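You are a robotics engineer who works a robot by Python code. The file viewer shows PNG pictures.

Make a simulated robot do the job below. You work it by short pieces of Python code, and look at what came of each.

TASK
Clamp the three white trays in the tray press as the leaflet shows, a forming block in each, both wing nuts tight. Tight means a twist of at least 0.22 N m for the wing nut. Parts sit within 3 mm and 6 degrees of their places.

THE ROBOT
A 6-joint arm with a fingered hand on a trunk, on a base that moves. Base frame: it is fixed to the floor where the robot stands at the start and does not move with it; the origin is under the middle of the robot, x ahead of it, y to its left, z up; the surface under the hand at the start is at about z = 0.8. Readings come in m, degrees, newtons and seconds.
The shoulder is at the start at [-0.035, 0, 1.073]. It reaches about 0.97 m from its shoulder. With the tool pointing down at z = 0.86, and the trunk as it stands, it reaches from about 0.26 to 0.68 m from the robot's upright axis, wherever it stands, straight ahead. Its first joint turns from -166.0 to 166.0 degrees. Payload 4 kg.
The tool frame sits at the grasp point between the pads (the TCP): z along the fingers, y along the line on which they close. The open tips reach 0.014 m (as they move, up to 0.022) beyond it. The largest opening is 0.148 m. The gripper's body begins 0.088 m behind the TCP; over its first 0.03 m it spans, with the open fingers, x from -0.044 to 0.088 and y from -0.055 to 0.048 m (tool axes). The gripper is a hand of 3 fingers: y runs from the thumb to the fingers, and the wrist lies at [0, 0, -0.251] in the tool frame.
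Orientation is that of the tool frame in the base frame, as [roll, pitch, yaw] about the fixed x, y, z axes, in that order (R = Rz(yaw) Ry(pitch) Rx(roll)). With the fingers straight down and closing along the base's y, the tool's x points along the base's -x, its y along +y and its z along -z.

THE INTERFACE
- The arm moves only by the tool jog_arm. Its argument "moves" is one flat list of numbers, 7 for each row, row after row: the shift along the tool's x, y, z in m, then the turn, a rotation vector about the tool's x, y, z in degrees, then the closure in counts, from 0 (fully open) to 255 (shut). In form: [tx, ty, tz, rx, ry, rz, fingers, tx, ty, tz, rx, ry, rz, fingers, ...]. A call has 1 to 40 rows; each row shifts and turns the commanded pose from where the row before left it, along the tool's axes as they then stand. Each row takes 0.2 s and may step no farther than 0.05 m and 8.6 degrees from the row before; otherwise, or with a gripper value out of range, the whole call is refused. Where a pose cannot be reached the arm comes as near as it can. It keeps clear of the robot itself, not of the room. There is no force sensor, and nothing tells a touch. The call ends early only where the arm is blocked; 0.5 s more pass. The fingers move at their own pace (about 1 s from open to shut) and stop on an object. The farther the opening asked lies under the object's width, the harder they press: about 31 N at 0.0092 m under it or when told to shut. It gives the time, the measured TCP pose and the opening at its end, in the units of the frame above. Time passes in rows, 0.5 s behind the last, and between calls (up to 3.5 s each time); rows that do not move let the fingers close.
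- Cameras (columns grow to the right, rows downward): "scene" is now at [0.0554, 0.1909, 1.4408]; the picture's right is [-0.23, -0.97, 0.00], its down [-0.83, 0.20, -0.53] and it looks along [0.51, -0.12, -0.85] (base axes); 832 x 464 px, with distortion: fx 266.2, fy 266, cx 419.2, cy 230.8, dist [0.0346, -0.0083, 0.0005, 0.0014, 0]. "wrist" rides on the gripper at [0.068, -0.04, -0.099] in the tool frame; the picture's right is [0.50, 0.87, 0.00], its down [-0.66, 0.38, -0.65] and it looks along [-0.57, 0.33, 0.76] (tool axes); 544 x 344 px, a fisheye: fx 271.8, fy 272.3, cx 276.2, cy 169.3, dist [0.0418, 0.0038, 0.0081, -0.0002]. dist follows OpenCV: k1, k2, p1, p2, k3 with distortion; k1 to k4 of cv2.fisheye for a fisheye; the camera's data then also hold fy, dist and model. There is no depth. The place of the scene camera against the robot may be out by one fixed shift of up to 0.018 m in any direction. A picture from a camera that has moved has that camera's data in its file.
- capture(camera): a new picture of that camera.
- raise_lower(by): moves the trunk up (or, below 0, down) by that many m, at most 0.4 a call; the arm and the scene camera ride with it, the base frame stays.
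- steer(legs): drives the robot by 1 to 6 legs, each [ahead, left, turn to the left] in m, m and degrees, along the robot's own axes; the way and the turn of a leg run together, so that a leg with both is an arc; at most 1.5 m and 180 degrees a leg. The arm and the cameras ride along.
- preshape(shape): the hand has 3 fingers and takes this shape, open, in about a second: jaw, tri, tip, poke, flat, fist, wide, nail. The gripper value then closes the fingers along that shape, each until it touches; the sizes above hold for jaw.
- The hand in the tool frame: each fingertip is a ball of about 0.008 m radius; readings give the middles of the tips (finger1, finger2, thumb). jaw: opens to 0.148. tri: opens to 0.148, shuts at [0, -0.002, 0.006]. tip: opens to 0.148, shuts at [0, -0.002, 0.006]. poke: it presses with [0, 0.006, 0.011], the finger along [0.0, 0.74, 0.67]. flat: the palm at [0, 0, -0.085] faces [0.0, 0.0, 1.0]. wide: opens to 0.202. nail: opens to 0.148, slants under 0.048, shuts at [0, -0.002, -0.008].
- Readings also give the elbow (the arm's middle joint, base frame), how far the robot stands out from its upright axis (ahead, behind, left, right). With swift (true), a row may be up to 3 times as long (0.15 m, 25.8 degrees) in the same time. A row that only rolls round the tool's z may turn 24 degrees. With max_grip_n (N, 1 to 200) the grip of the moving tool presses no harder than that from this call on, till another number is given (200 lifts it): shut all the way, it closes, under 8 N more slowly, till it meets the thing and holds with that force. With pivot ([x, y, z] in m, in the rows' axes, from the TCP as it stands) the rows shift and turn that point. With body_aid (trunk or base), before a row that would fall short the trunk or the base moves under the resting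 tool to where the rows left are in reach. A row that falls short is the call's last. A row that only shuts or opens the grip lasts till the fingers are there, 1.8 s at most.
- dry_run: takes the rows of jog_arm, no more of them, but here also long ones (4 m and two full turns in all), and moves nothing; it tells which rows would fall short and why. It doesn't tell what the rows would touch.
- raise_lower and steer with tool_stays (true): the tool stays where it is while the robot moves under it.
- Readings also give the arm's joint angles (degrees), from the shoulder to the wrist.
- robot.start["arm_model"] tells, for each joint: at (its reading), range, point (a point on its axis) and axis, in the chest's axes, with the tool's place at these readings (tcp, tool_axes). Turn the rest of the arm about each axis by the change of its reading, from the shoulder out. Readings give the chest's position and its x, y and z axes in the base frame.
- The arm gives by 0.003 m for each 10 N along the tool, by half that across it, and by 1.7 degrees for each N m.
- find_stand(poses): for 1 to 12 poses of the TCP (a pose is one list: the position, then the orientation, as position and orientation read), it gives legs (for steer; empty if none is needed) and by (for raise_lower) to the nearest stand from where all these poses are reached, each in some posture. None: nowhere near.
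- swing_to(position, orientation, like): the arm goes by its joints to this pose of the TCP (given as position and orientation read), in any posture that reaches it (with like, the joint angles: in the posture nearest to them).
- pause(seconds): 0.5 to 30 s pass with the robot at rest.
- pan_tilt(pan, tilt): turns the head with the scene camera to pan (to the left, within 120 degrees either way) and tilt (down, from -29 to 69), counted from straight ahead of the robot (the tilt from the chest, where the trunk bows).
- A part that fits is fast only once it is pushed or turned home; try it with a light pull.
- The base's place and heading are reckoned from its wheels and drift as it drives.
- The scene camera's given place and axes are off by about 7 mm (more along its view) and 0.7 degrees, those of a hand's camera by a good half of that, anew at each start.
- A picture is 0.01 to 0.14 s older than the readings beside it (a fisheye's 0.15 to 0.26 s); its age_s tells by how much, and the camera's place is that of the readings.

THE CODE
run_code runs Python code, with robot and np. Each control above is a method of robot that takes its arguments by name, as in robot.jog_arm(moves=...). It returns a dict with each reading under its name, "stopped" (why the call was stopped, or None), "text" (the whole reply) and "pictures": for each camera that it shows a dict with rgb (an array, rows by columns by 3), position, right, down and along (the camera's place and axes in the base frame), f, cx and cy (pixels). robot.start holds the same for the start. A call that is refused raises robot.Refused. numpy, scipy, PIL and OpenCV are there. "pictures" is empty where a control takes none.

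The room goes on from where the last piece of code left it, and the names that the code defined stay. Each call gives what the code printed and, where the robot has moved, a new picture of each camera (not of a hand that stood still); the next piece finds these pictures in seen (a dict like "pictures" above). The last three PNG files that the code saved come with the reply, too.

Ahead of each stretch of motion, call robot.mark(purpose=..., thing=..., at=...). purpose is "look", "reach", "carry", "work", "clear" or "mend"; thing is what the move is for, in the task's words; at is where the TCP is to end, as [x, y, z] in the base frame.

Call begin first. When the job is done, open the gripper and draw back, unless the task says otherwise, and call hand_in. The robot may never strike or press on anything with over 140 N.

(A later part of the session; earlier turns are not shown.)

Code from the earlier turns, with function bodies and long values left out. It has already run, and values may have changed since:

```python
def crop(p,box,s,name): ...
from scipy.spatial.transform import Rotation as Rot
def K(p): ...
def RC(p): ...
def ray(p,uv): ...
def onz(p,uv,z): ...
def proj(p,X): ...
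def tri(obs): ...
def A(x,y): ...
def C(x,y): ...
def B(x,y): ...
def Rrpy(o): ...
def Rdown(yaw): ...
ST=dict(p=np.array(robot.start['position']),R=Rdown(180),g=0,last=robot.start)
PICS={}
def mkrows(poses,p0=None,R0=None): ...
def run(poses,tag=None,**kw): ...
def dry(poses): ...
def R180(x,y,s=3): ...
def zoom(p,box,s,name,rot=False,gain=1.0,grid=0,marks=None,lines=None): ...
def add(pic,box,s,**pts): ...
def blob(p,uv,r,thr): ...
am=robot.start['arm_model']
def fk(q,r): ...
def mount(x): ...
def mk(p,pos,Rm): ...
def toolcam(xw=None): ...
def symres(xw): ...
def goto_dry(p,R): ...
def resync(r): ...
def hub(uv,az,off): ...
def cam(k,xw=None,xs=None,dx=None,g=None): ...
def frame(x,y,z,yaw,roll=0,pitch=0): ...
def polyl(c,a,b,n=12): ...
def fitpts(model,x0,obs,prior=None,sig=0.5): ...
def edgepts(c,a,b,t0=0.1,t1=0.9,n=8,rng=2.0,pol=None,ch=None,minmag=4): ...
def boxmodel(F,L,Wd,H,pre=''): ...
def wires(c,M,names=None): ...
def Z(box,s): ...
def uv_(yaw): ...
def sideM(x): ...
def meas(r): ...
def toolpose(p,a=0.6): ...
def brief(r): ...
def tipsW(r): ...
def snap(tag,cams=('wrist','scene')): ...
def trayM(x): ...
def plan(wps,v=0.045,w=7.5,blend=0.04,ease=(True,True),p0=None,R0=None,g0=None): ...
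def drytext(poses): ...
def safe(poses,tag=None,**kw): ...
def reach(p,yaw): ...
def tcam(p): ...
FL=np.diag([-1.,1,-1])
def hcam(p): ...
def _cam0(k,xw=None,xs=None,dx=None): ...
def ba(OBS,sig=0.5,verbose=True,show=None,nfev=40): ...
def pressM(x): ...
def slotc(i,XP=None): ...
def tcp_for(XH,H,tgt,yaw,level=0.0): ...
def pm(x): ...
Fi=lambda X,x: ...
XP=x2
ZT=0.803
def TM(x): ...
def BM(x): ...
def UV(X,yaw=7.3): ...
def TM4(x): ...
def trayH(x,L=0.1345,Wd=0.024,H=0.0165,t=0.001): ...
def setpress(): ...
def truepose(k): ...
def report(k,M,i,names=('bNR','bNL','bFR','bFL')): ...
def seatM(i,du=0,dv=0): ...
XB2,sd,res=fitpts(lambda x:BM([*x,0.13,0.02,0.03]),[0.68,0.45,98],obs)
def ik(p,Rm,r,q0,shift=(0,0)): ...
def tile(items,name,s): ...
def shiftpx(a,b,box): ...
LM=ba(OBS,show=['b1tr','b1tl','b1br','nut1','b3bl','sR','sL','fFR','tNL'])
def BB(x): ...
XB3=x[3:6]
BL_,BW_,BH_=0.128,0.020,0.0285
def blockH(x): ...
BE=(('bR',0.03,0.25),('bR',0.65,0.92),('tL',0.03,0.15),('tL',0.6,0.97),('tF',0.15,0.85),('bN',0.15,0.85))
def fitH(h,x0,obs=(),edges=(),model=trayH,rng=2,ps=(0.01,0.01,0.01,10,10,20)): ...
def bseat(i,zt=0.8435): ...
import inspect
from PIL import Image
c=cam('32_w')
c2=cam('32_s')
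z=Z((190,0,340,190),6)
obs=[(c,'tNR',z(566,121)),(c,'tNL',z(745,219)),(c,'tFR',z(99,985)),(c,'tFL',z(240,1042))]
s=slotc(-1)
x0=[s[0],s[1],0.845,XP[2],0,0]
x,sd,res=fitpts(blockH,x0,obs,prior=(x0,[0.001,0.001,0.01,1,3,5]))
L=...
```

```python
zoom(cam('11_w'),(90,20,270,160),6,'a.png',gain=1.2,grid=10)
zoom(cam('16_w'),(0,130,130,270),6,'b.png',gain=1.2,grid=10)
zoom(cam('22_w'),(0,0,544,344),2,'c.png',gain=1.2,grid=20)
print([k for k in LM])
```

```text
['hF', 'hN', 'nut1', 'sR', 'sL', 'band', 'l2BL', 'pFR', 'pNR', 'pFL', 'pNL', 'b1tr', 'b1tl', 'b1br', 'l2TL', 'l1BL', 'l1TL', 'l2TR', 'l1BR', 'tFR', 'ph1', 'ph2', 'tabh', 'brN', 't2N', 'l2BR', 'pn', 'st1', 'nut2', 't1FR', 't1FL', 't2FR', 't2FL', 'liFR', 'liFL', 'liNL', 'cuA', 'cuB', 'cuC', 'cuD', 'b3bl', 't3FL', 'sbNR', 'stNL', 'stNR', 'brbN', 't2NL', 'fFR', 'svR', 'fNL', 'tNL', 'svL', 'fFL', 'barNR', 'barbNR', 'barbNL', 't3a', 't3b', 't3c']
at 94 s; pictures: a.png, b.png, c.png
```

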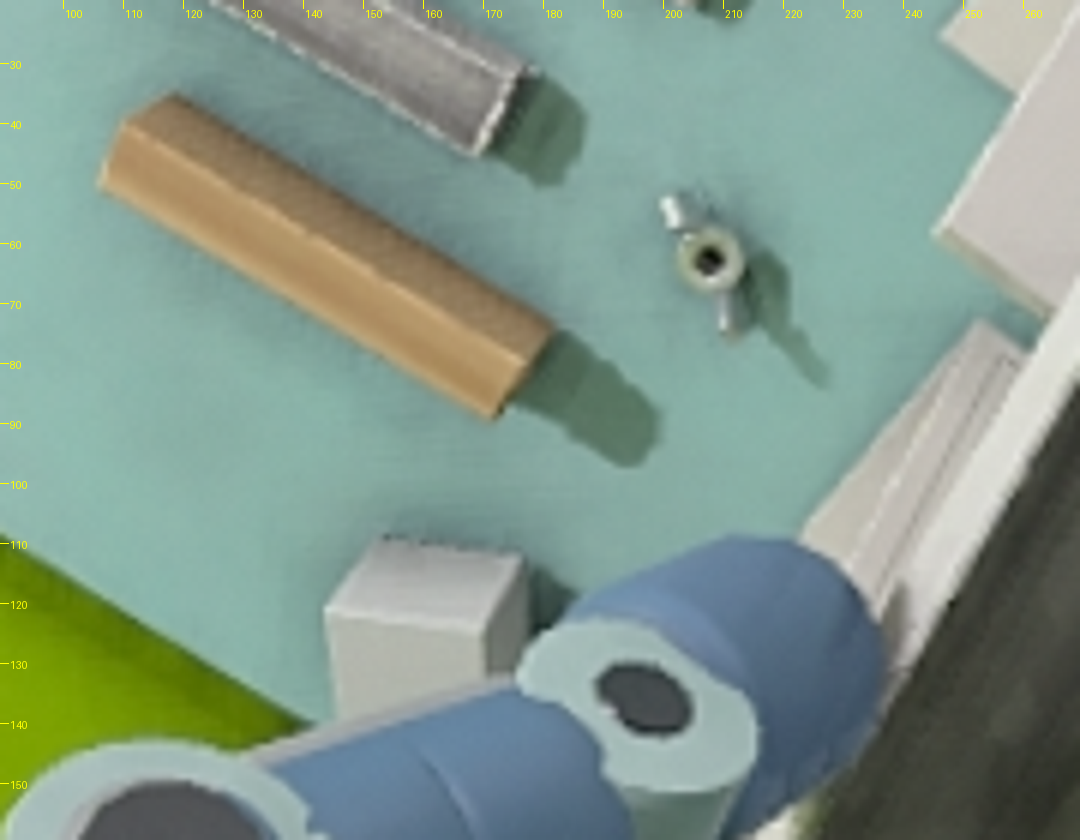

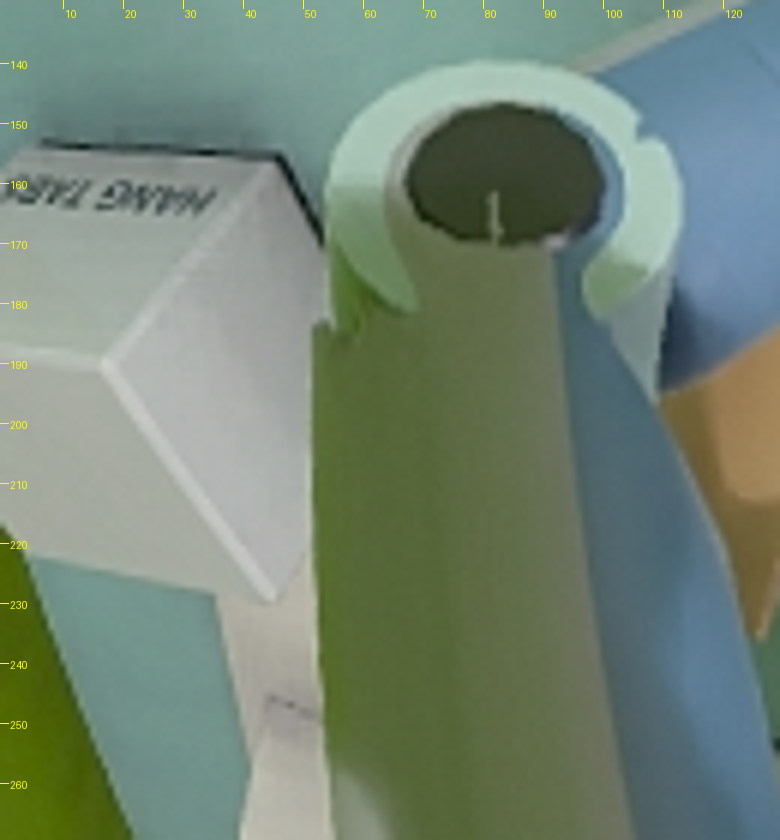

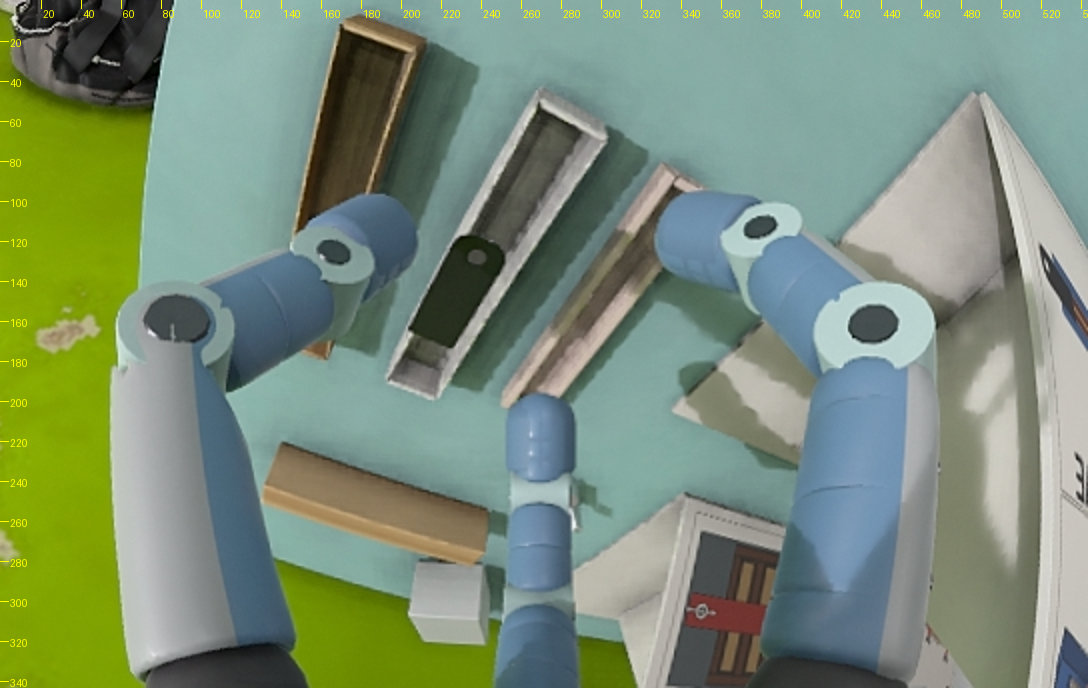

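```python
for k in ['cuA','cuB','cuC','cuD','l2BR','l2TR','l1BR','l2TL','l1TL','l2BL','l1BL','nut2','b3bl']: print(k,LM[k],UV(LM[k]))
u3,v3=uv_(XB3[2])
yv=Rdown(99.06).apply([0,1,0]);print(yv)
pg=np.array([XB3[0],XB3[1],0.8325])+0.007*yv
print(pg)
wps=[((0.27,0.39,0.99),Rdown(183),140),((0.38,0.22,1.125),Rdown(165),None),((0.47,-0.05,1.13),Rdown(135),None),((0.59,-0.31,1.11),Rdown(105),None),(pg+[-0.012,-0.005,0.13],Rdown(99.06),None),(pg+[0,0,0.04],Rdown(99.06),None,0.03)]
P=plan(wps)
print(len(P),drytext(P))
q=ST['last']['joint angles']
for p,R,g in P[::3]:
    s,e=ik(p,R,ST['last'],q);q=[s[0],s[1],0,*s[2:]];print(np.round(p,3),s,e)
```

```text
cuA [ 0.7364 -0.2508  0.8442] [ 0.6986 -0.3423  0.8442]
cuB [ 0.7089 -0.2115  0.8442] [ 0.6763 -0.2999  0.8442]
cuC [ 0.7545 -0.1763  0.8444] [ 0.7259 -0.2707  0.8444]
cuD [ 0.7868 -0.2143  0.8444] [ 0.7532 -0.3125  0.8444]
l2BR [ 0.5537 -0.1674  0.8046] [ 0.5279 -0.2364  0.8046]
l2TR [ 0.7032 -0.1508  1.0668] [ 0.6784 -0.2389  1.0668]
l1BR [ 0.3168 -0.2509  0.8049] [ 0.2824 -0.2891  0.8049]
l2TL [0.6543 0.2682 1.0677] [0.6831 0.1829 1.0677]
l1TL [0.417  0.1852 1.0642] [0.4372 0.1307 1.0642]
l2BL [0.5068 0.2519 0.805 ] [0.5347 0.1854 0.805 ]
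l1BL [0.2661 0.1669 0.8049] [0.2851 0.1317 0.8049]
nut2 [ 0.5894 -0.2313  0.8135] [ 0.5552 -0.3043  0.8135]
b3bl [ 0.6391 -0.2492  0.8033] [ 0.6023 -0.3284  0.8033]
[0.9875 0.1575 0.    ]
[ 0.6645 -0.3101  0.8325]
28 every row is in reach
fingertips at the last pose, as now bent (base frame): [[0.676, -0.283, 0.868], [0.685, -0.332, 0.868], [0.637, -0.314, 0.868]]
[0.251 0.406 0.934] [-41.  18. 109.  -9.  47. -24.] 0.0
[0.303 0.34  1.03 ] [-32.   5. 108.  -6.  59. -29.] 0.0
[0.362 0.248 1.103] [-17.  -3. 105.  -3.  69. -36.] 0.0
[0.41  0.131 1.127] [  4.  -7. 105.   1.  72. -44.] 0.0
[0.451 0.007 1.129] [ 25.  -4. 102.   4.  73. -53.] 0.0
[ 0.5   -0.115  1.125] [ 42.   6.  91.   7.  75. -56.] 0.0
[ 0.555 -0.234  1.116] [ 52.  22.  71.   8.  81. -52.] 0.0
[ 0.612 -0.312  1.057] [ 56.  40.  50.   8.  84. -44.] 0.0
[ 0.654 -0.314  0.943] [ 53.  52.  46.   8.  76. -38.] 0.0
[ 0.664 -0.31   0.872] [ 51.  57.  47.   8.  70. -38.] 0.0
at 94 s; pictures: scene, wrist
```

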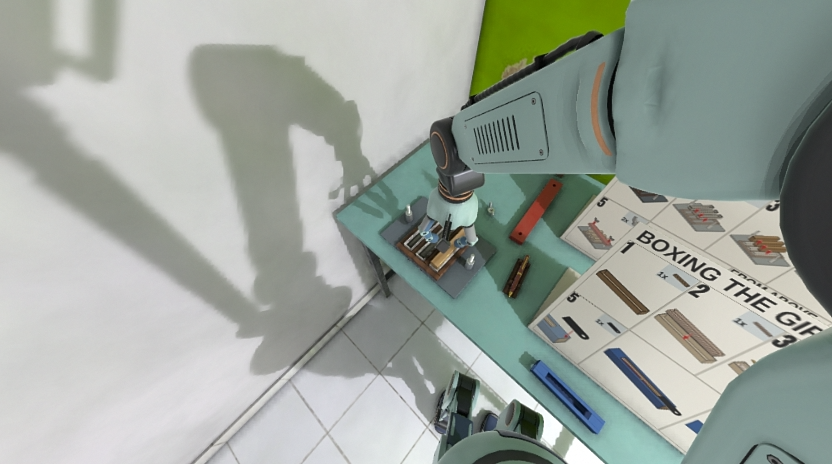

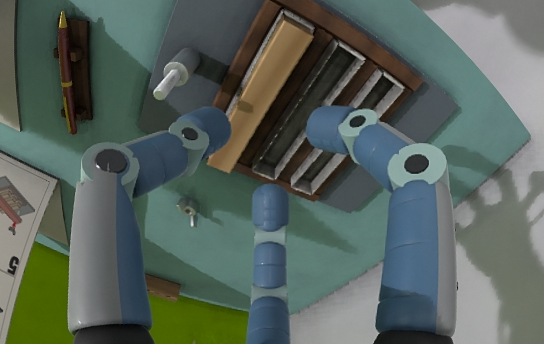

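```python
def joints(q,r,shift=(0,0,0)):
    T=np.eye(4);out=[]
    Cc=np.array(r['chest axes']).T;c=np.array(r['chest position'])+shift
    for i in range(7):
        a=np.array(am['axis'][i]);pt=np.array(am['point'][i])
        out.append(c+Cc@(T[:3,:3]@pt+T[:3,3]))
        if np.linalg.norm(a)<.5: continue
        a=a/np.linalg.norm(a);Rm=Rot.from_rotvec(a*np.radians(q[i]-am['at'][i])).as_matrix()
        M=np.eye(4);M[:3,:3]=Rm;M[:3,3]=pt-Rm@pt;T=T@M
    return np.array(out)
print(am)
print(joints(ST['last']['joint angles'],ST['last']))
s,e=ik(pg,Rdown(99.06),ST['last'],[51,57,0,47,8,70,-38]);q=[s[0],s[1],0,*s[2:]];J=joints(q,ST['last']);print(q,J)
l1TR=LM['l1TL']+(LM['l1BR']-LM['l1BL']);print(l1TR)
def segd(P,a,b):
    t=np.clip((P-a)@(b-a)/((b-a)@(b-a)),0,1);return np.linalg.norm(P-a-t*(b-a)),t
print(min(segd(LM['l1TL']+(l1TR-LM['l1TL'])*t,J[3],J[5]) for t in np.linspace(0,1,50)))
# forearm thickness from the present scene picture
J0=joints(ST['last']['joint angles'],ST['last']);cs=cam('32_s')
L=[polyl(cs,J0[3],J0[5])]
for dz in (-0.04,-0.06): L.append(polyl(cs,J0[3]+[0,0,dz],J0[5]+[0,0,dz]))
zoom(cs,(380,0,832,300),2.5,'a.png',lines=L)
zoom(cam('16_s'),(0,0,832,464),1.5,'b.png')
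```

```text
{'at': [-37.08, -7.19, 0.0, 113.16, -6.37, 66.38, -50.75], 'range': [[-164.0, 164.0], [-84.0, 118.0], [0.0, 0.0], [2.0, 147.0], [-164.0, 164.0], [-115.0, 115.0], [-172.0, 172.0]], 'point': [[0.03, 0.0, -0.1675], [0.03, 0.0, 0.0], [0.0188, -0.0085, 0.1114], [0.0227, -0.0055, 0.3762], [0.1159, 0.0649, 0.3823], [0.2961, 0.2011, 0.3176], [0.3079, 0.2011, 0.2487]], 'axis': [[0.0, 0.0, -1.0], [-0.6029, 0.7978, 0.0], [0.0, 0.0, 0.0], [-0.6029, 0.7978, 0.0], [0.767, 0.5796, -0.2752], [-0.6236, 0.7744, -0.1067], [0.1687, 0.0, -0.9857]], 'slides': [False, False, False, False, False, False, False], 'tcp': [0.3384, 0.2011, 0.0706], 'tool_axes': [[-0.9857, 0.0, -0.1687], [0.0, 1.0, 0.0], [0.1687, 0.0, -0.9857]]}
[[ 0.0169 -0.0259  0.9079]
 [ 0.0425 -0.0141  1.073 ]
 [ 0.0734  0.0275  1.1726]
 [ 0.1576  0.1565  1.3881]
 [ 0.1948  0.2541  1.3354]
 [ 0.2443  0.411   1.1677]
 [ 0.2446  0.411   1.0978]]
[np.float64(51.0), np.float64(60.0), 0, np.float64(48.0), np.float64(8.0), np.float64(66.0), np.float64(-38.0)] [[ 0.0169 -0.0259  0.9079]
 [ 0.0425 -0.0141  1.073 ]
 [ 0.1376 -0.0534  1.1181]
 [ 0.3714 -0.1559  1.1887]
 [ 0.4756 -0.2078  1.1782]
 [ 0.6632 -0.3124  1.0829]
 [ 0.6632 -0.3127  1.013 ]]
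[ 0.4678 -0.2325  1.0642]
(np.float64(0.08454650814016804), np.float64(0.4274067628980337))
at 94 s; pictures: a.png, b.png
```

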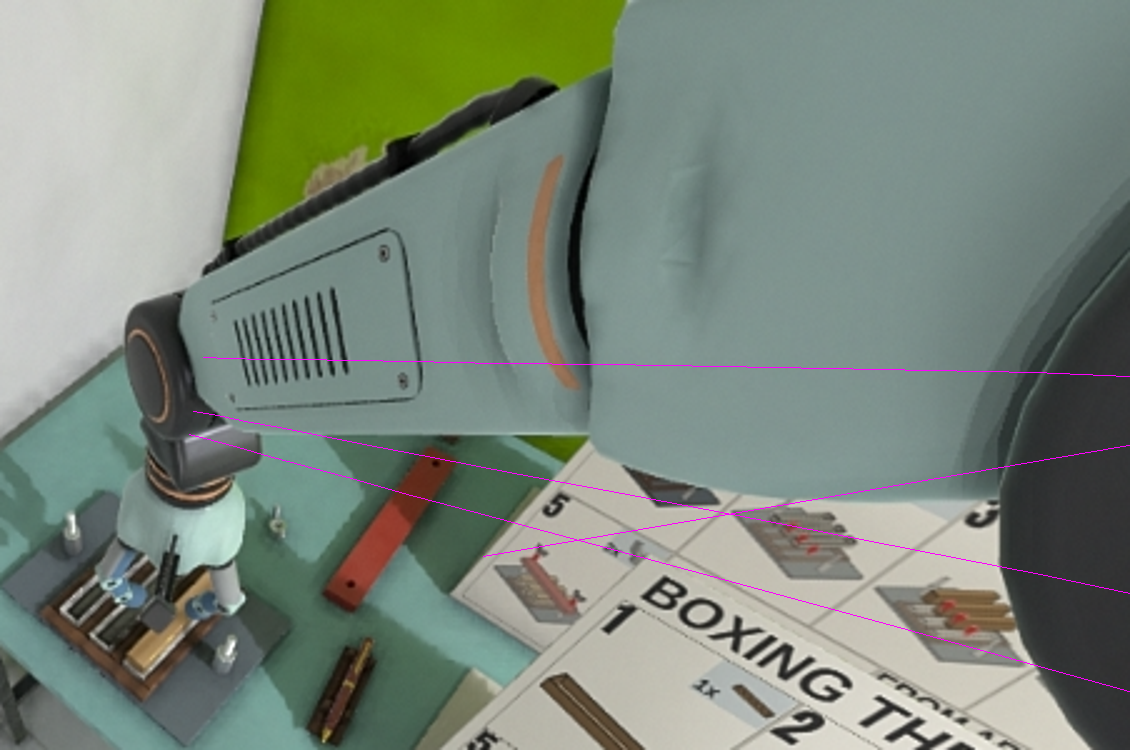

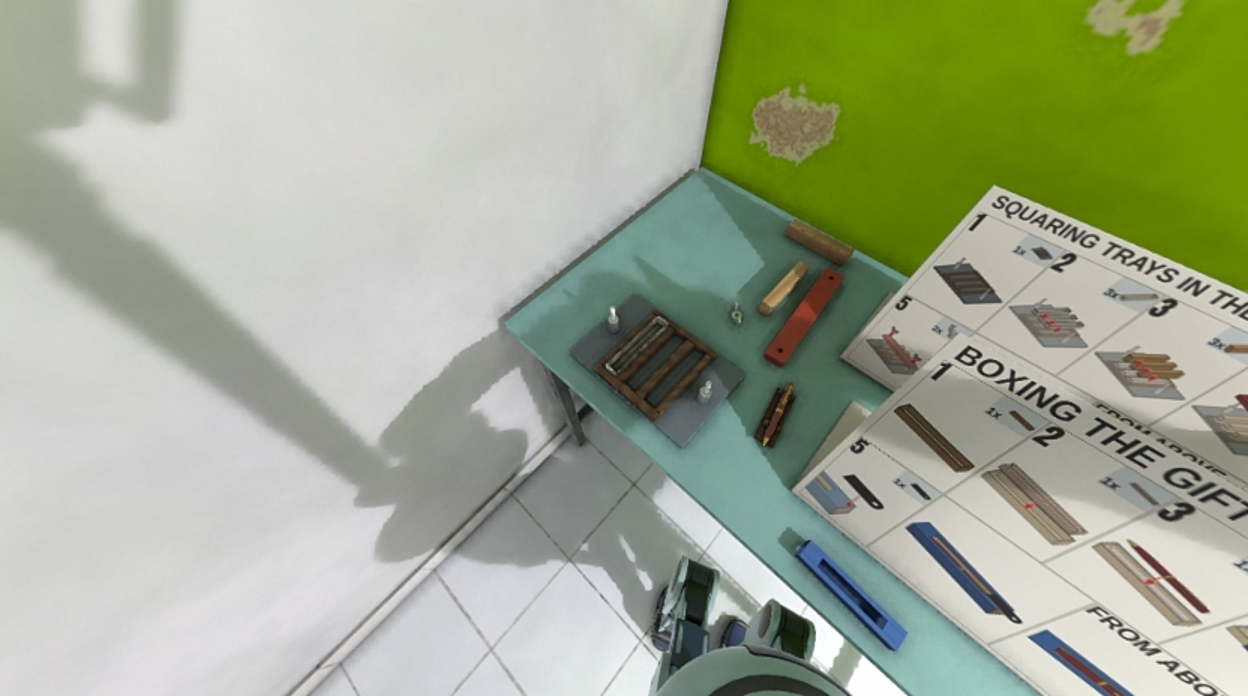

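```python
robot.mark(purpose='reach',thing='forming block',at=[round(float(x),4) for x in pg])
wps=[((0.27,0.39,0.99),Rdown(183),140),((0.375,0.225,1.125),Rdown(165),None),((0.47,-0.05,1.13),Rdown(135),None),((0.59,-0.31,1.11),Rdown(105),None),(pg+[-0.012,-0.005,0.13],Rdown(99.06),None),(pg+[0,0,0.035],Rdown(99.06),None,0.03)]
P=plan(wps)
r=safe(P,'to b3');snap('33')
c=cam('33_w')
zoom(c,(0,0,544,344),2,'a.png',gain=1.2,lines=wires(c,BM([XB3[0],XB3[1],XB3[2],BL_,BW_,BH_])))
```

```text
t 100.4 stop None pos [ 0.666  -0.3094  0.8672] ori [-179.8    0.2   99.2] open 0.0667 q [51.0, 57.5, 0.0, 47.1, 7.8, 69.4, -37.8]
   err mm [ 1.5  0.7 -0.3] deg [-0.2  0.1  0.2] tips [[0.0355, 0.0211, 0.0055], [-0.0366, 0.0215, 0.0058], [-0.0002, -0.0415, 0.0054]] chest [0.0158, -0.0266, 1.0781]
at 100 s; pictures: scene, wrist, a.png
```

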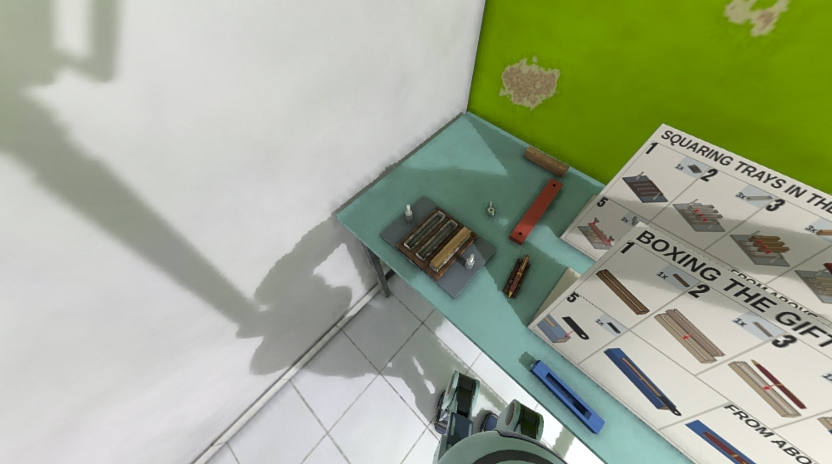

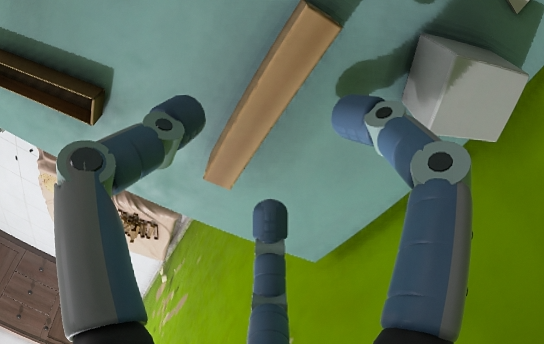

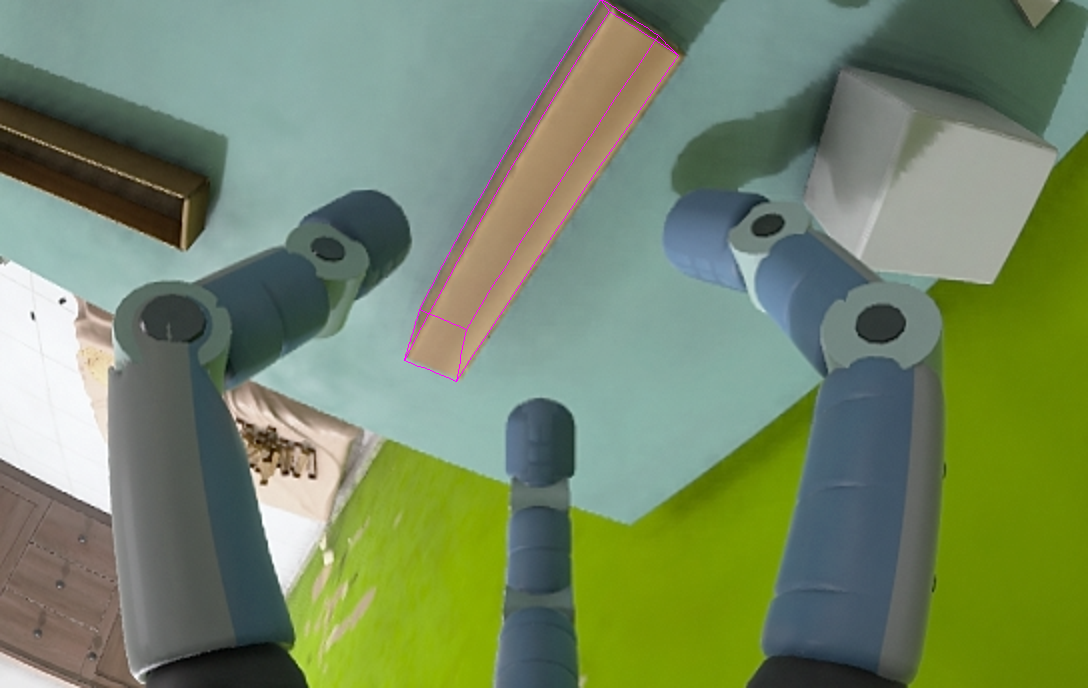

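```python
c=cam('33_w')
mod=lambda x: BM([x[0],x[1],x[2],BL_,BW_,BH_])
x=np.array(XB3,float)
for it in range(3):
    M=mod(x);ob=[]
    for n,a,b in (('tN',.15,.85),('tF',.15,.85),('tR',.05,.95),('tL',.05,.95),('bL',.05,.95),('bR',.05,.95)):
        if n in ('bR',): continue
        ob+=[(c,n,u) for u in edgepts(c,*M[n],t0=a,t1=b,n=5,rng=2.5)]
    x,sd,res=fitpts(mod,x,ob)
print(x,sd,np.round(res,1),[o[1] for o in ob])
zoom(c,(190,0,360,200),5,'a.png',gain=1.2,lines=wires(c,mod(x)))
print(truepose('33_w')[0]-ST['p'])
```

```text
[ 0.6579 -0.3109 98.7845] [0.0001 0.0001 0.1786] [ 0.9  1.   0.8  0.7  0.7 -0.2 -0.1 -0.3 -0.3 -0.3  1.4  0.7  0.4  0.6
  0.9 -0.9 -0.   0.1 -0.1 -0.3 -0.3 -0.3 -0.4 -0.3 -0.3] ['tN', 'tN', 'tN', 'tN', 'tN', 'tF', 'tF', 'tF', 'tF', 'tF', 'tR', 'tR', 'tR', 'tR', 'tR', 'tL', 'tL', 'tL', 'tL', 'tL', 'bL', 'bL', 'bL', 'bL', 'bL']
[ 0.0009  0.0004 -0.0002]
at 100 s; pictures: a.png
```

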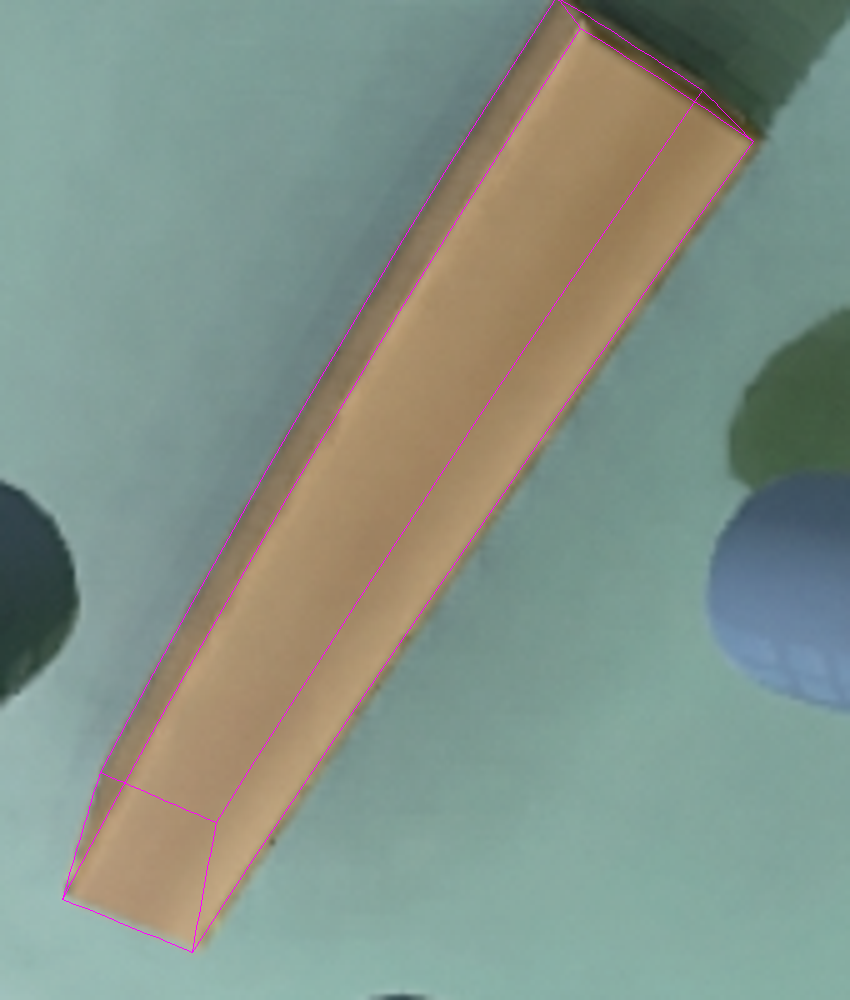

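```python
XB3=x.copy()
Rg=Rdown(98.9);yv=Rg.apply([0,1,0])
pg=np.array([XB3[0],XB3[1],0.8320])+0.007*yv-[0.0006,0.0003,0]
P=plan([(pg,Rg,None)],v=0.016,ease=(False,True))
P+=[(pg,Rg,255)]
r=safe(P,'grip b3',max_grip_n=10);snap('34',('wrist',))
h=hcam(PICS['34_w'])
XH=fitH(h,[0,-0.007,0,0,0,0],edges=BE,model=blockH,rng=3)
zoom(h,(130,0,420,290),3.5,'a.png',gain=1.2,lines=wires(h,blockH(XH)))
```

```text
t 103.2 stop None pos [ 0.6659 -0.3095  0.8326] ori [-179.9    0.3   99.3] open 0.0258 q [50.6, 59.8, 0.0, 48.2, 8.0, 65.9, -37.9]
   err mm [1.7 0.6 0.6] deg [-0.3  0.   0.4] tips [[0.0183, 0.011, 0.0071], [-0.0139, 0.0091, 0.0067], [0.0004, -0.0253, 0.0068]] chest [0.0157, -0.0265, 1.0781]
inhand [-0.0005 -0.0067  0.0007 -0.3887 -1.9869 -0.0685] [0.0004 0.0005 0.0008 0.3484 0.9999 0.9464] rms 0.72 29
at 103 s; pictures: scene, wrist, a.png
```

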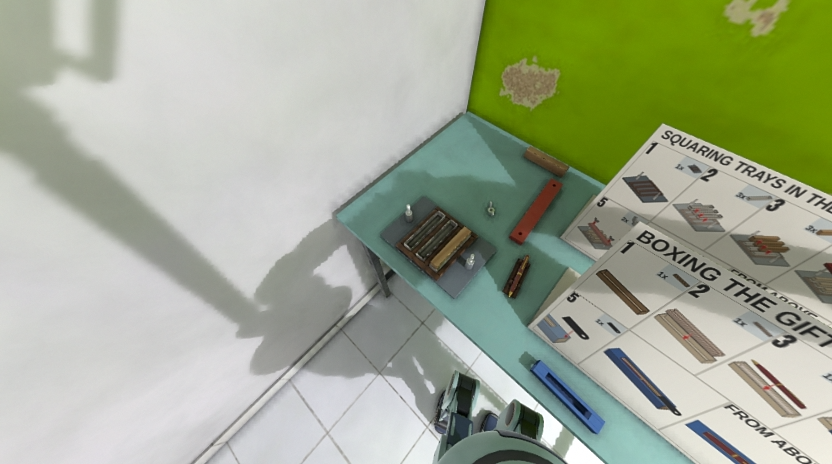

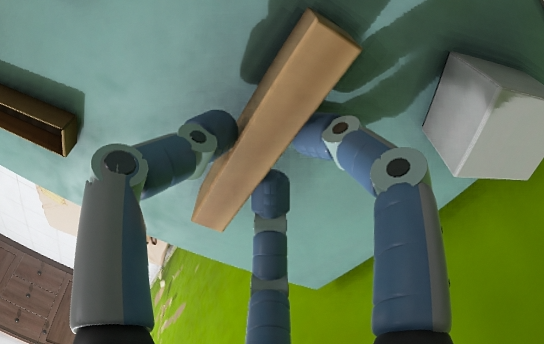

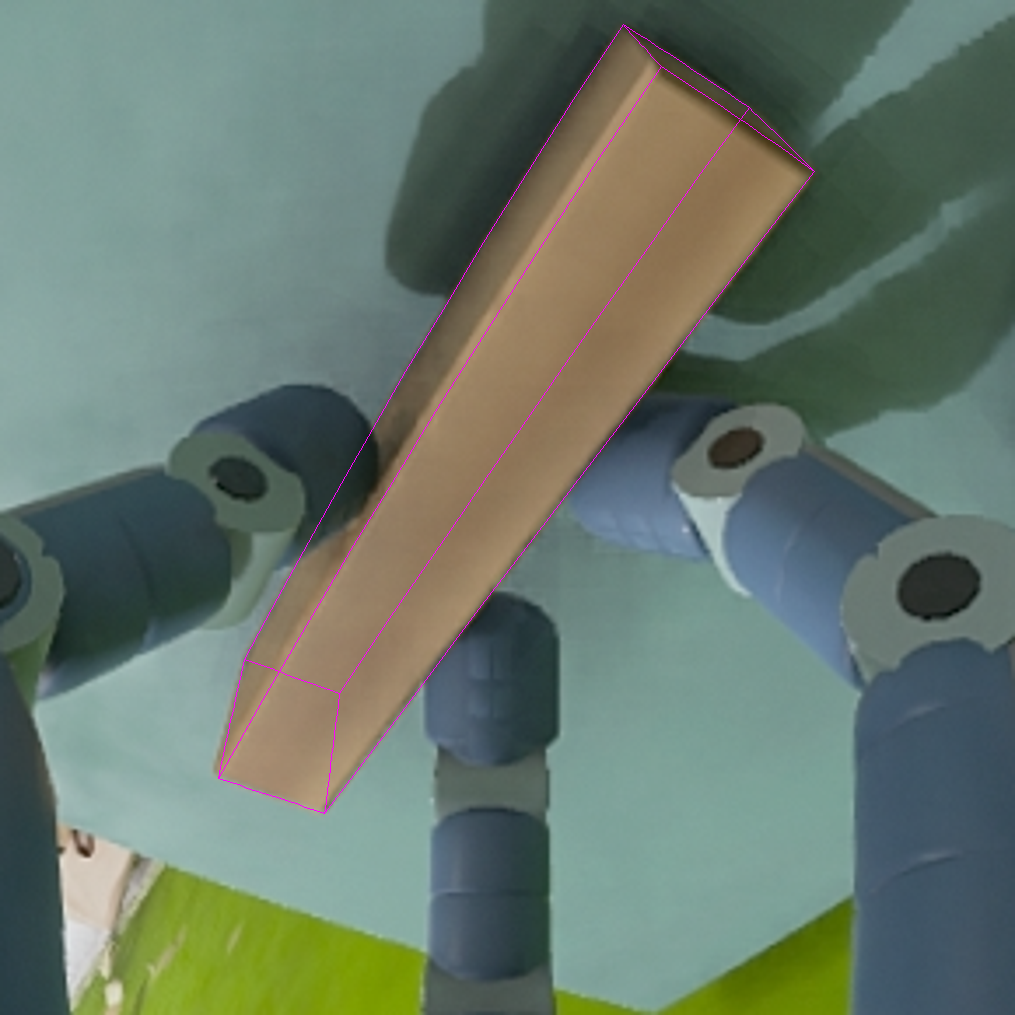

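```python
s=slotc(0)
XH0=XH.copy();XH0[4]=0
ph,Rh=tcp_for(XH0,BH_,[s[0],s[1],0.840],XP[2]+180)
print(ph,Rh.as_euler('xyz',degrees=True))
robot.mark(purpose='carry',thing='forming block',at=[round(float(ph[0]),4),round(float(ph[1]),4),0.8435])
wps=[(pg+[0,0,0.05],None,None,0.03),(pg+[-0.015,-0.008,0.15],Rdown(97),None),((0.585,-0.32,1.125),Rdown(88),None),((0.47,-0.05,1.14),Rdown(60),None),((0.385,0.235,1.13),Rdown(30),None),(ph+[0.015,-0.02,0.11],Rdown(10),None),(ph+[0,0,0.03],Rh,None,0.035),(ph,Rh,None,0.018)]
P=plan(wps);print(len(P))
r=safe(P,'carry b3');snap('35')
h=hcam(PICS['35_w'])
XH=fitH(h,XH,edges=BE,model=blockH,rng=3)
zoom(h,(130,0,420,290),3.5,'a.png',gain=1.2,lines=wires(h,blockH(XH)))
```

```text
[0.256  0.4401 0.8678] [-180.       0.       7.353]
32
t 110.0 stop None pos [0.2555 0.4388 0.8676] ori [179.7   0.1   7.3] open 0.0242 q [-41.1, 28.0, 0.0, 104.0, -9.7, 41.3, 155.6]
   err mm [-0.5 -1.2 -0.2] deg [-0.3  0.1 -0. ] tips [[0.0066, 0.0082, 0.0016], [-0.0071, 0.0079, 0.0034], [0.0003, -0.0236, 0.0059]] chest [0.0157, -0.0264, 1.0781]
inhand [-0.0076 -0.0052 -0.0032 -4.0398 -4.3761 -9.8788] [0.0008 0.0004 0.0008 0.4821 0.9027 1.2724] rms 0.88 29
at 110 s; pictures: scene, wrist, a.png
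```

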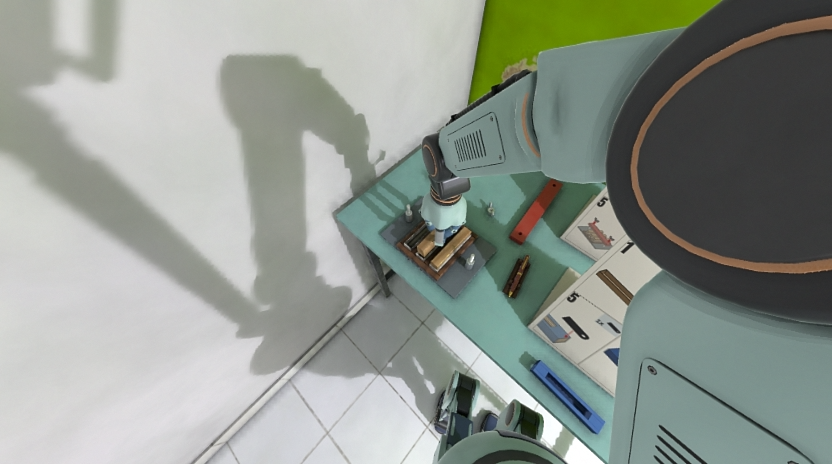

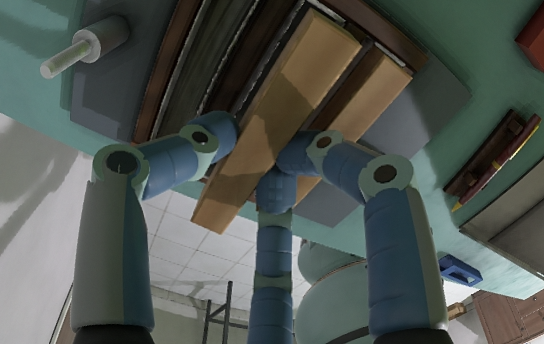

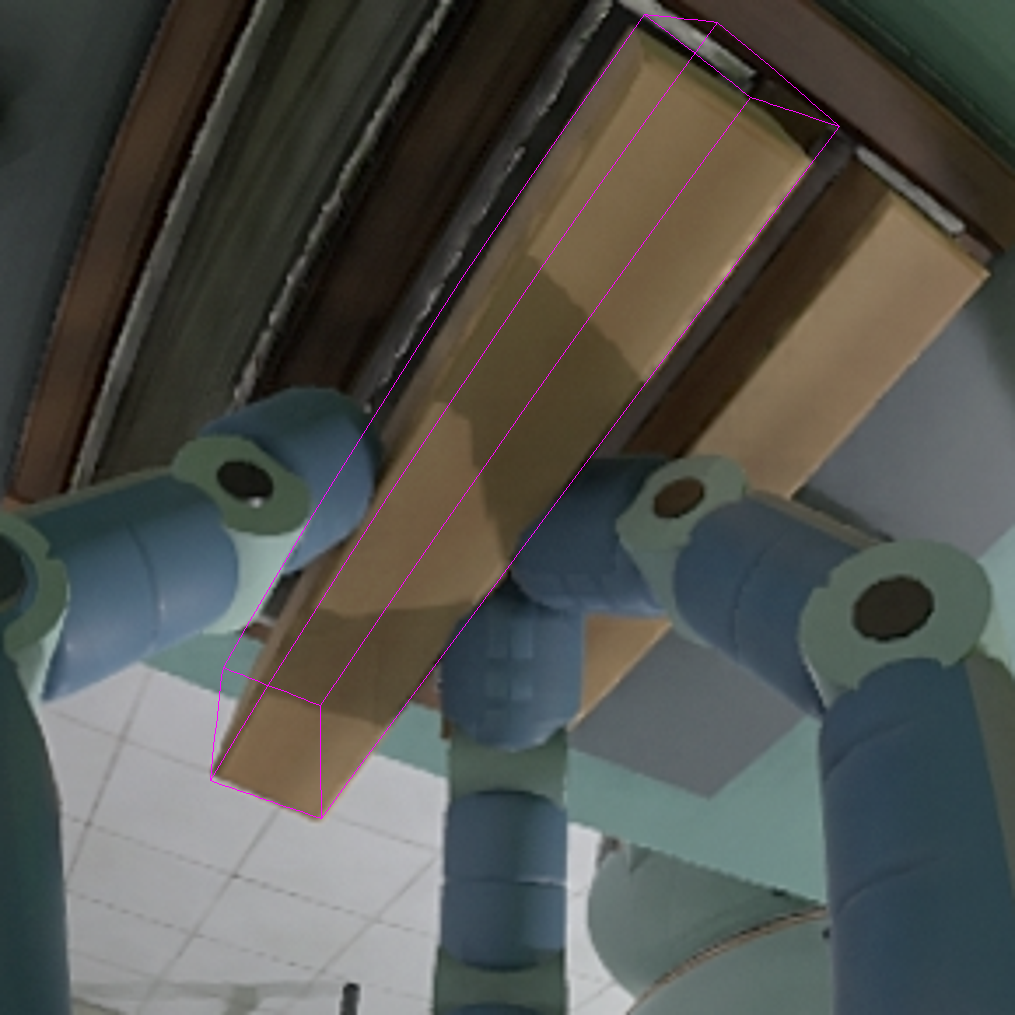

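```python
zoom(h,(270,0,430,120),7,'a.png',gain=1.5,grid=10)
zoom(h,(180,130,300,245),8,'b.png',gain=1.5,grid=10)
zoom(cam('35_s'),(390,190,500,295),9,'c.png',gain=1.4,grid=10)
```

```text
at 110 s; pictures: a.png, b.png, c.png
```

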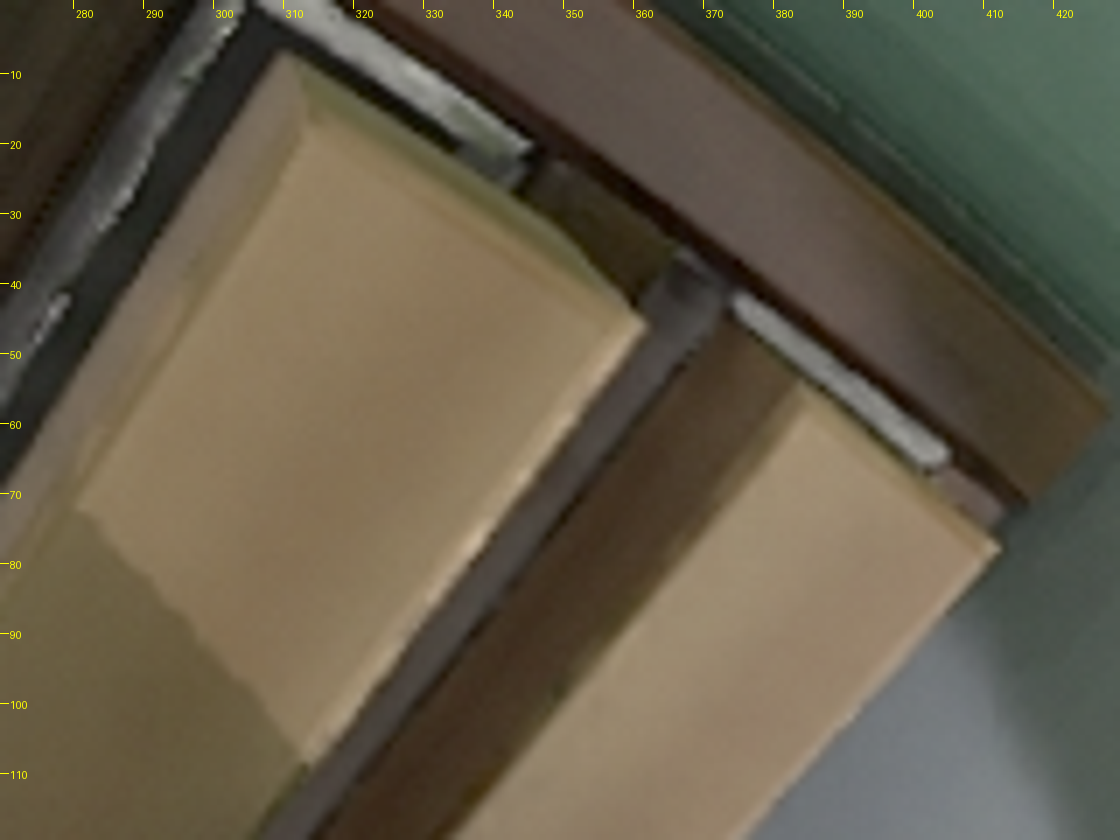

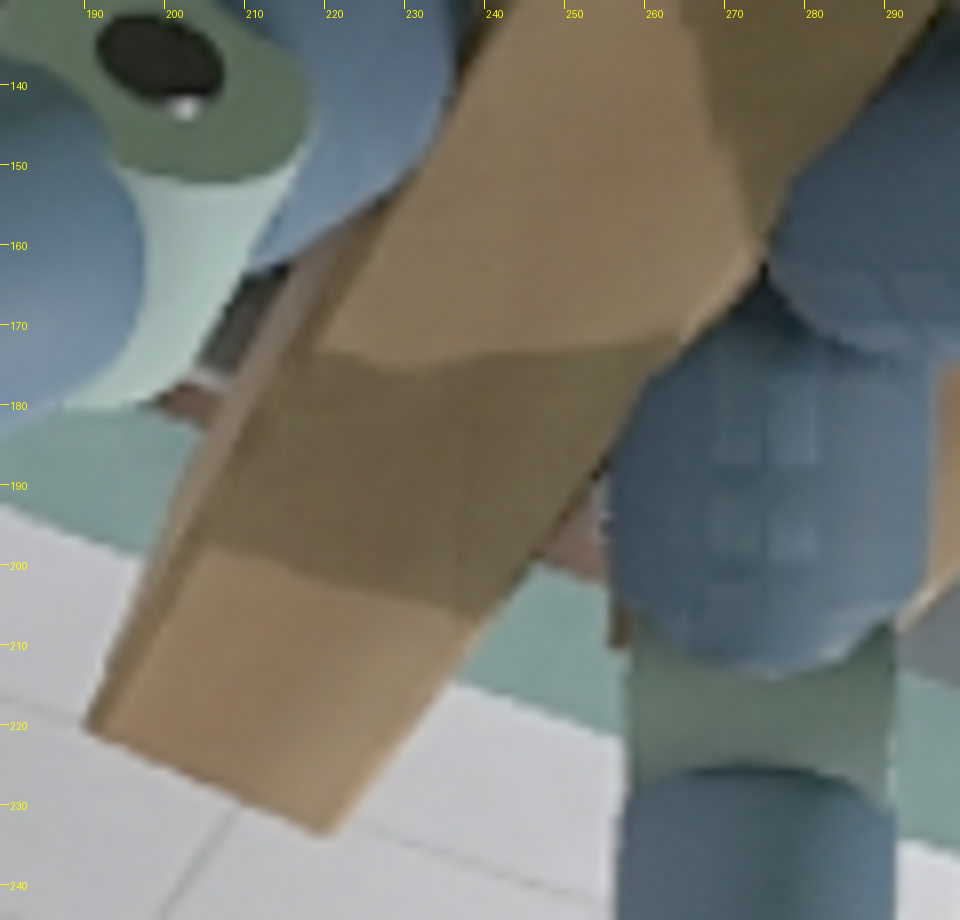

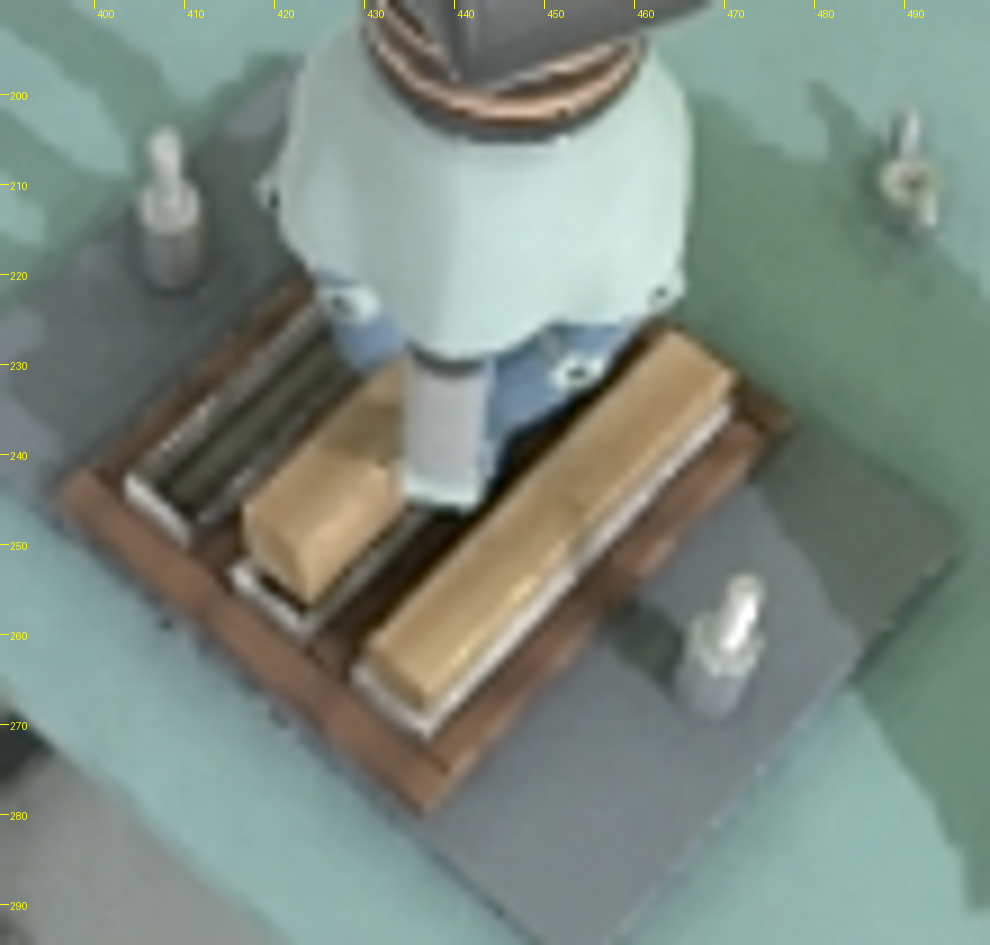

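```python
za=Z((270,0,430,120),7);zb=Z((180,130,300,245),8)
obs=[(h,'tNR',za(311,108)),(h,'tNL',za(650,323)),(h,'bNR',za(286,47)),(h,'tFR',zb(82,731)),(h,'tFL',zb(329,841))]
x,sd,res=fitpts(blockH,[0,-0.007,0,0,0,0],obs,prior=([0,-0.007,0,0,0,0],[0.01,0.01,0.01,10,20,20]));print(x,sd,res)
XH=fitH(h,x,obs=obs,edges=BE,model=blockH,rng=2,ps=(0.01,0.01,0.01,10,20,20))
c=cam('35_w')
L=wires(h,blockH(XH))+wires(c,seatM(0),['tR','tL','tN','tF'])+wires(c,seatM(-1),['tR','tL','tN','tF'])+wires(c,seatM(1),['tR','tL','tN','tF'])+wires(c,bseat(-1,0.8435),['tR','tL','tN','tF'])
zoom(h,(130,0,430,290),3.5,'a.png',gain=1.4,lines=L)
report('35_w',blockH(XH),0,('bNR','bNL','bFR','bFL','tNR','tNL','tFR','tFL'))
c32=cam('32_w');z=Z((190,0,340,190),6)
print('b1 tFR',tri([(c32,z(99,985)),(c,za(1002,546))]),'b1 tFL',tri([(c32,z(240,1042)),(c,za(806,384))]))
```

```text
[-0.0013 -0.0085  0.0033  0.2186  4.365   0.6527] [0.0002 0.0002 0.0006 0.1798 0.6127 0.5087] [ 0.2364 -0.6344 -0.8657  0.6679  0.1662 -0.1216  0.3706  0.6283 -0.233
 -0.3089 -0.0636 -0.0773  0.1625  0.0109  0.1091  0.0163]
inhand [-0.0011 -0.0084  0.003   0.2181  4.0624  0.602 ] [0.0001 0.0002 0.0003 0.1188 0.3419 0.302 ] rms 0.44 38
bNR [0.0644 0.0095 0.8421]
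bNL [ 0.0646 -0.0104  0.8436]
bFR [-0.0636  0.0082  0.8409]
bFL [-0.0634 -0.0118  0.8424]
tNR [0.0641 0.0117 0.8705]
tNL [ 0.0643 -0.0083  0.872 ]
tFR [-0.0638  0.0103  0.8693]
tFL [-0.0637 -0.0096  0.8709]
true-cmd mm [-0.2913 -0.7473 -0.1417] [-0.2897  0.0562 -0.0195]
b1 tFR (array([0.3278, 0.4031, 0.8445]), [0.0002, 0.0002]) b1 tFL (array([0.3251, 0.4241, 0.8452]), [0.0002, 0.0002])
at 110 s; pictures: a.png
```

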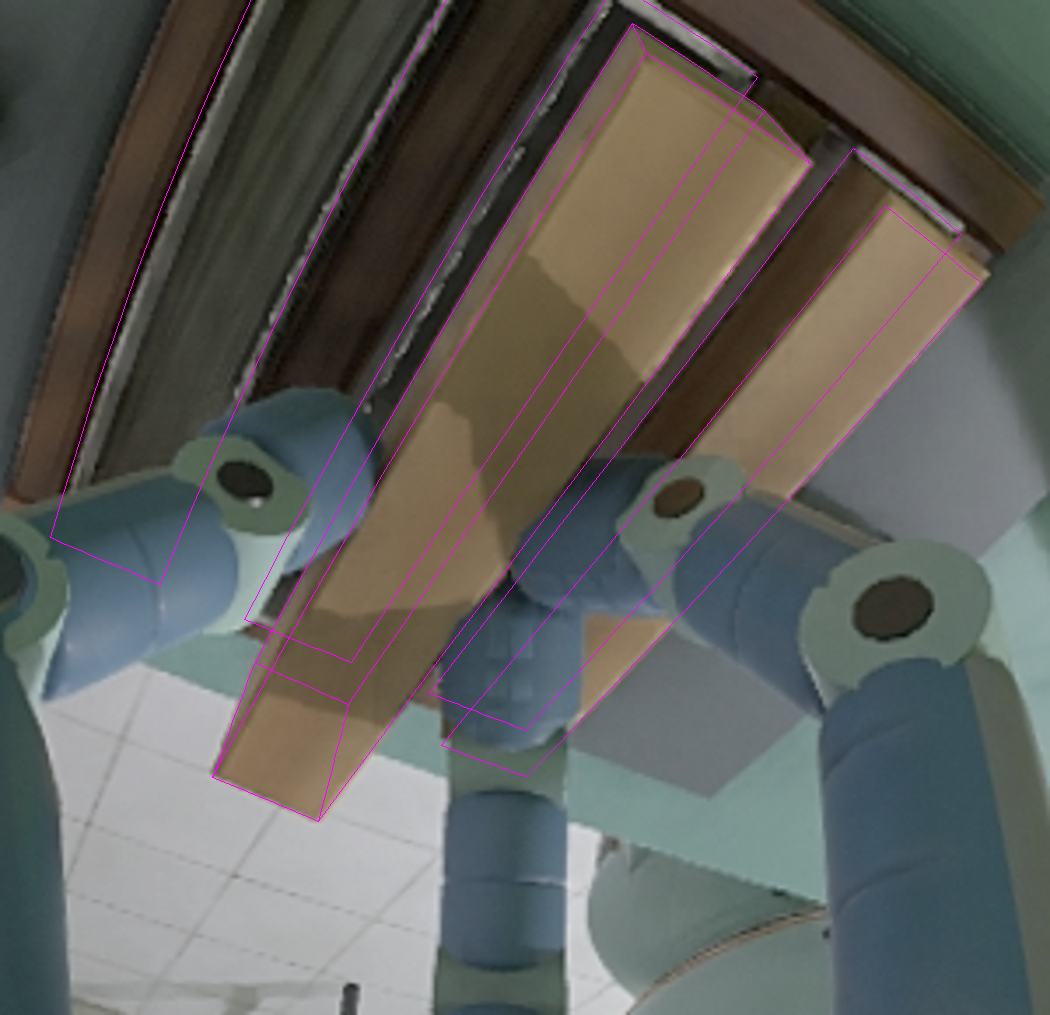

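```python
zoom(c,(215,0,360,125),7,'a.png',gain=1.8,grid=10,lines=wires(c,seatM(0),['tR','tL','tN','tF']))
zoom(c,(215,0,360,125),7,'b.png',gain=1.8,grid=10)
c26=cam('26_w');c21=cam('21_w')
zoom(c21,(200,0,400,220),5,'c.png',gain=1.5,lines=wires(c21,seatM(0),['tR','tL','tN','tF']))
```

```text
at 110 s; pictures: a.png, b.png, c.png
```

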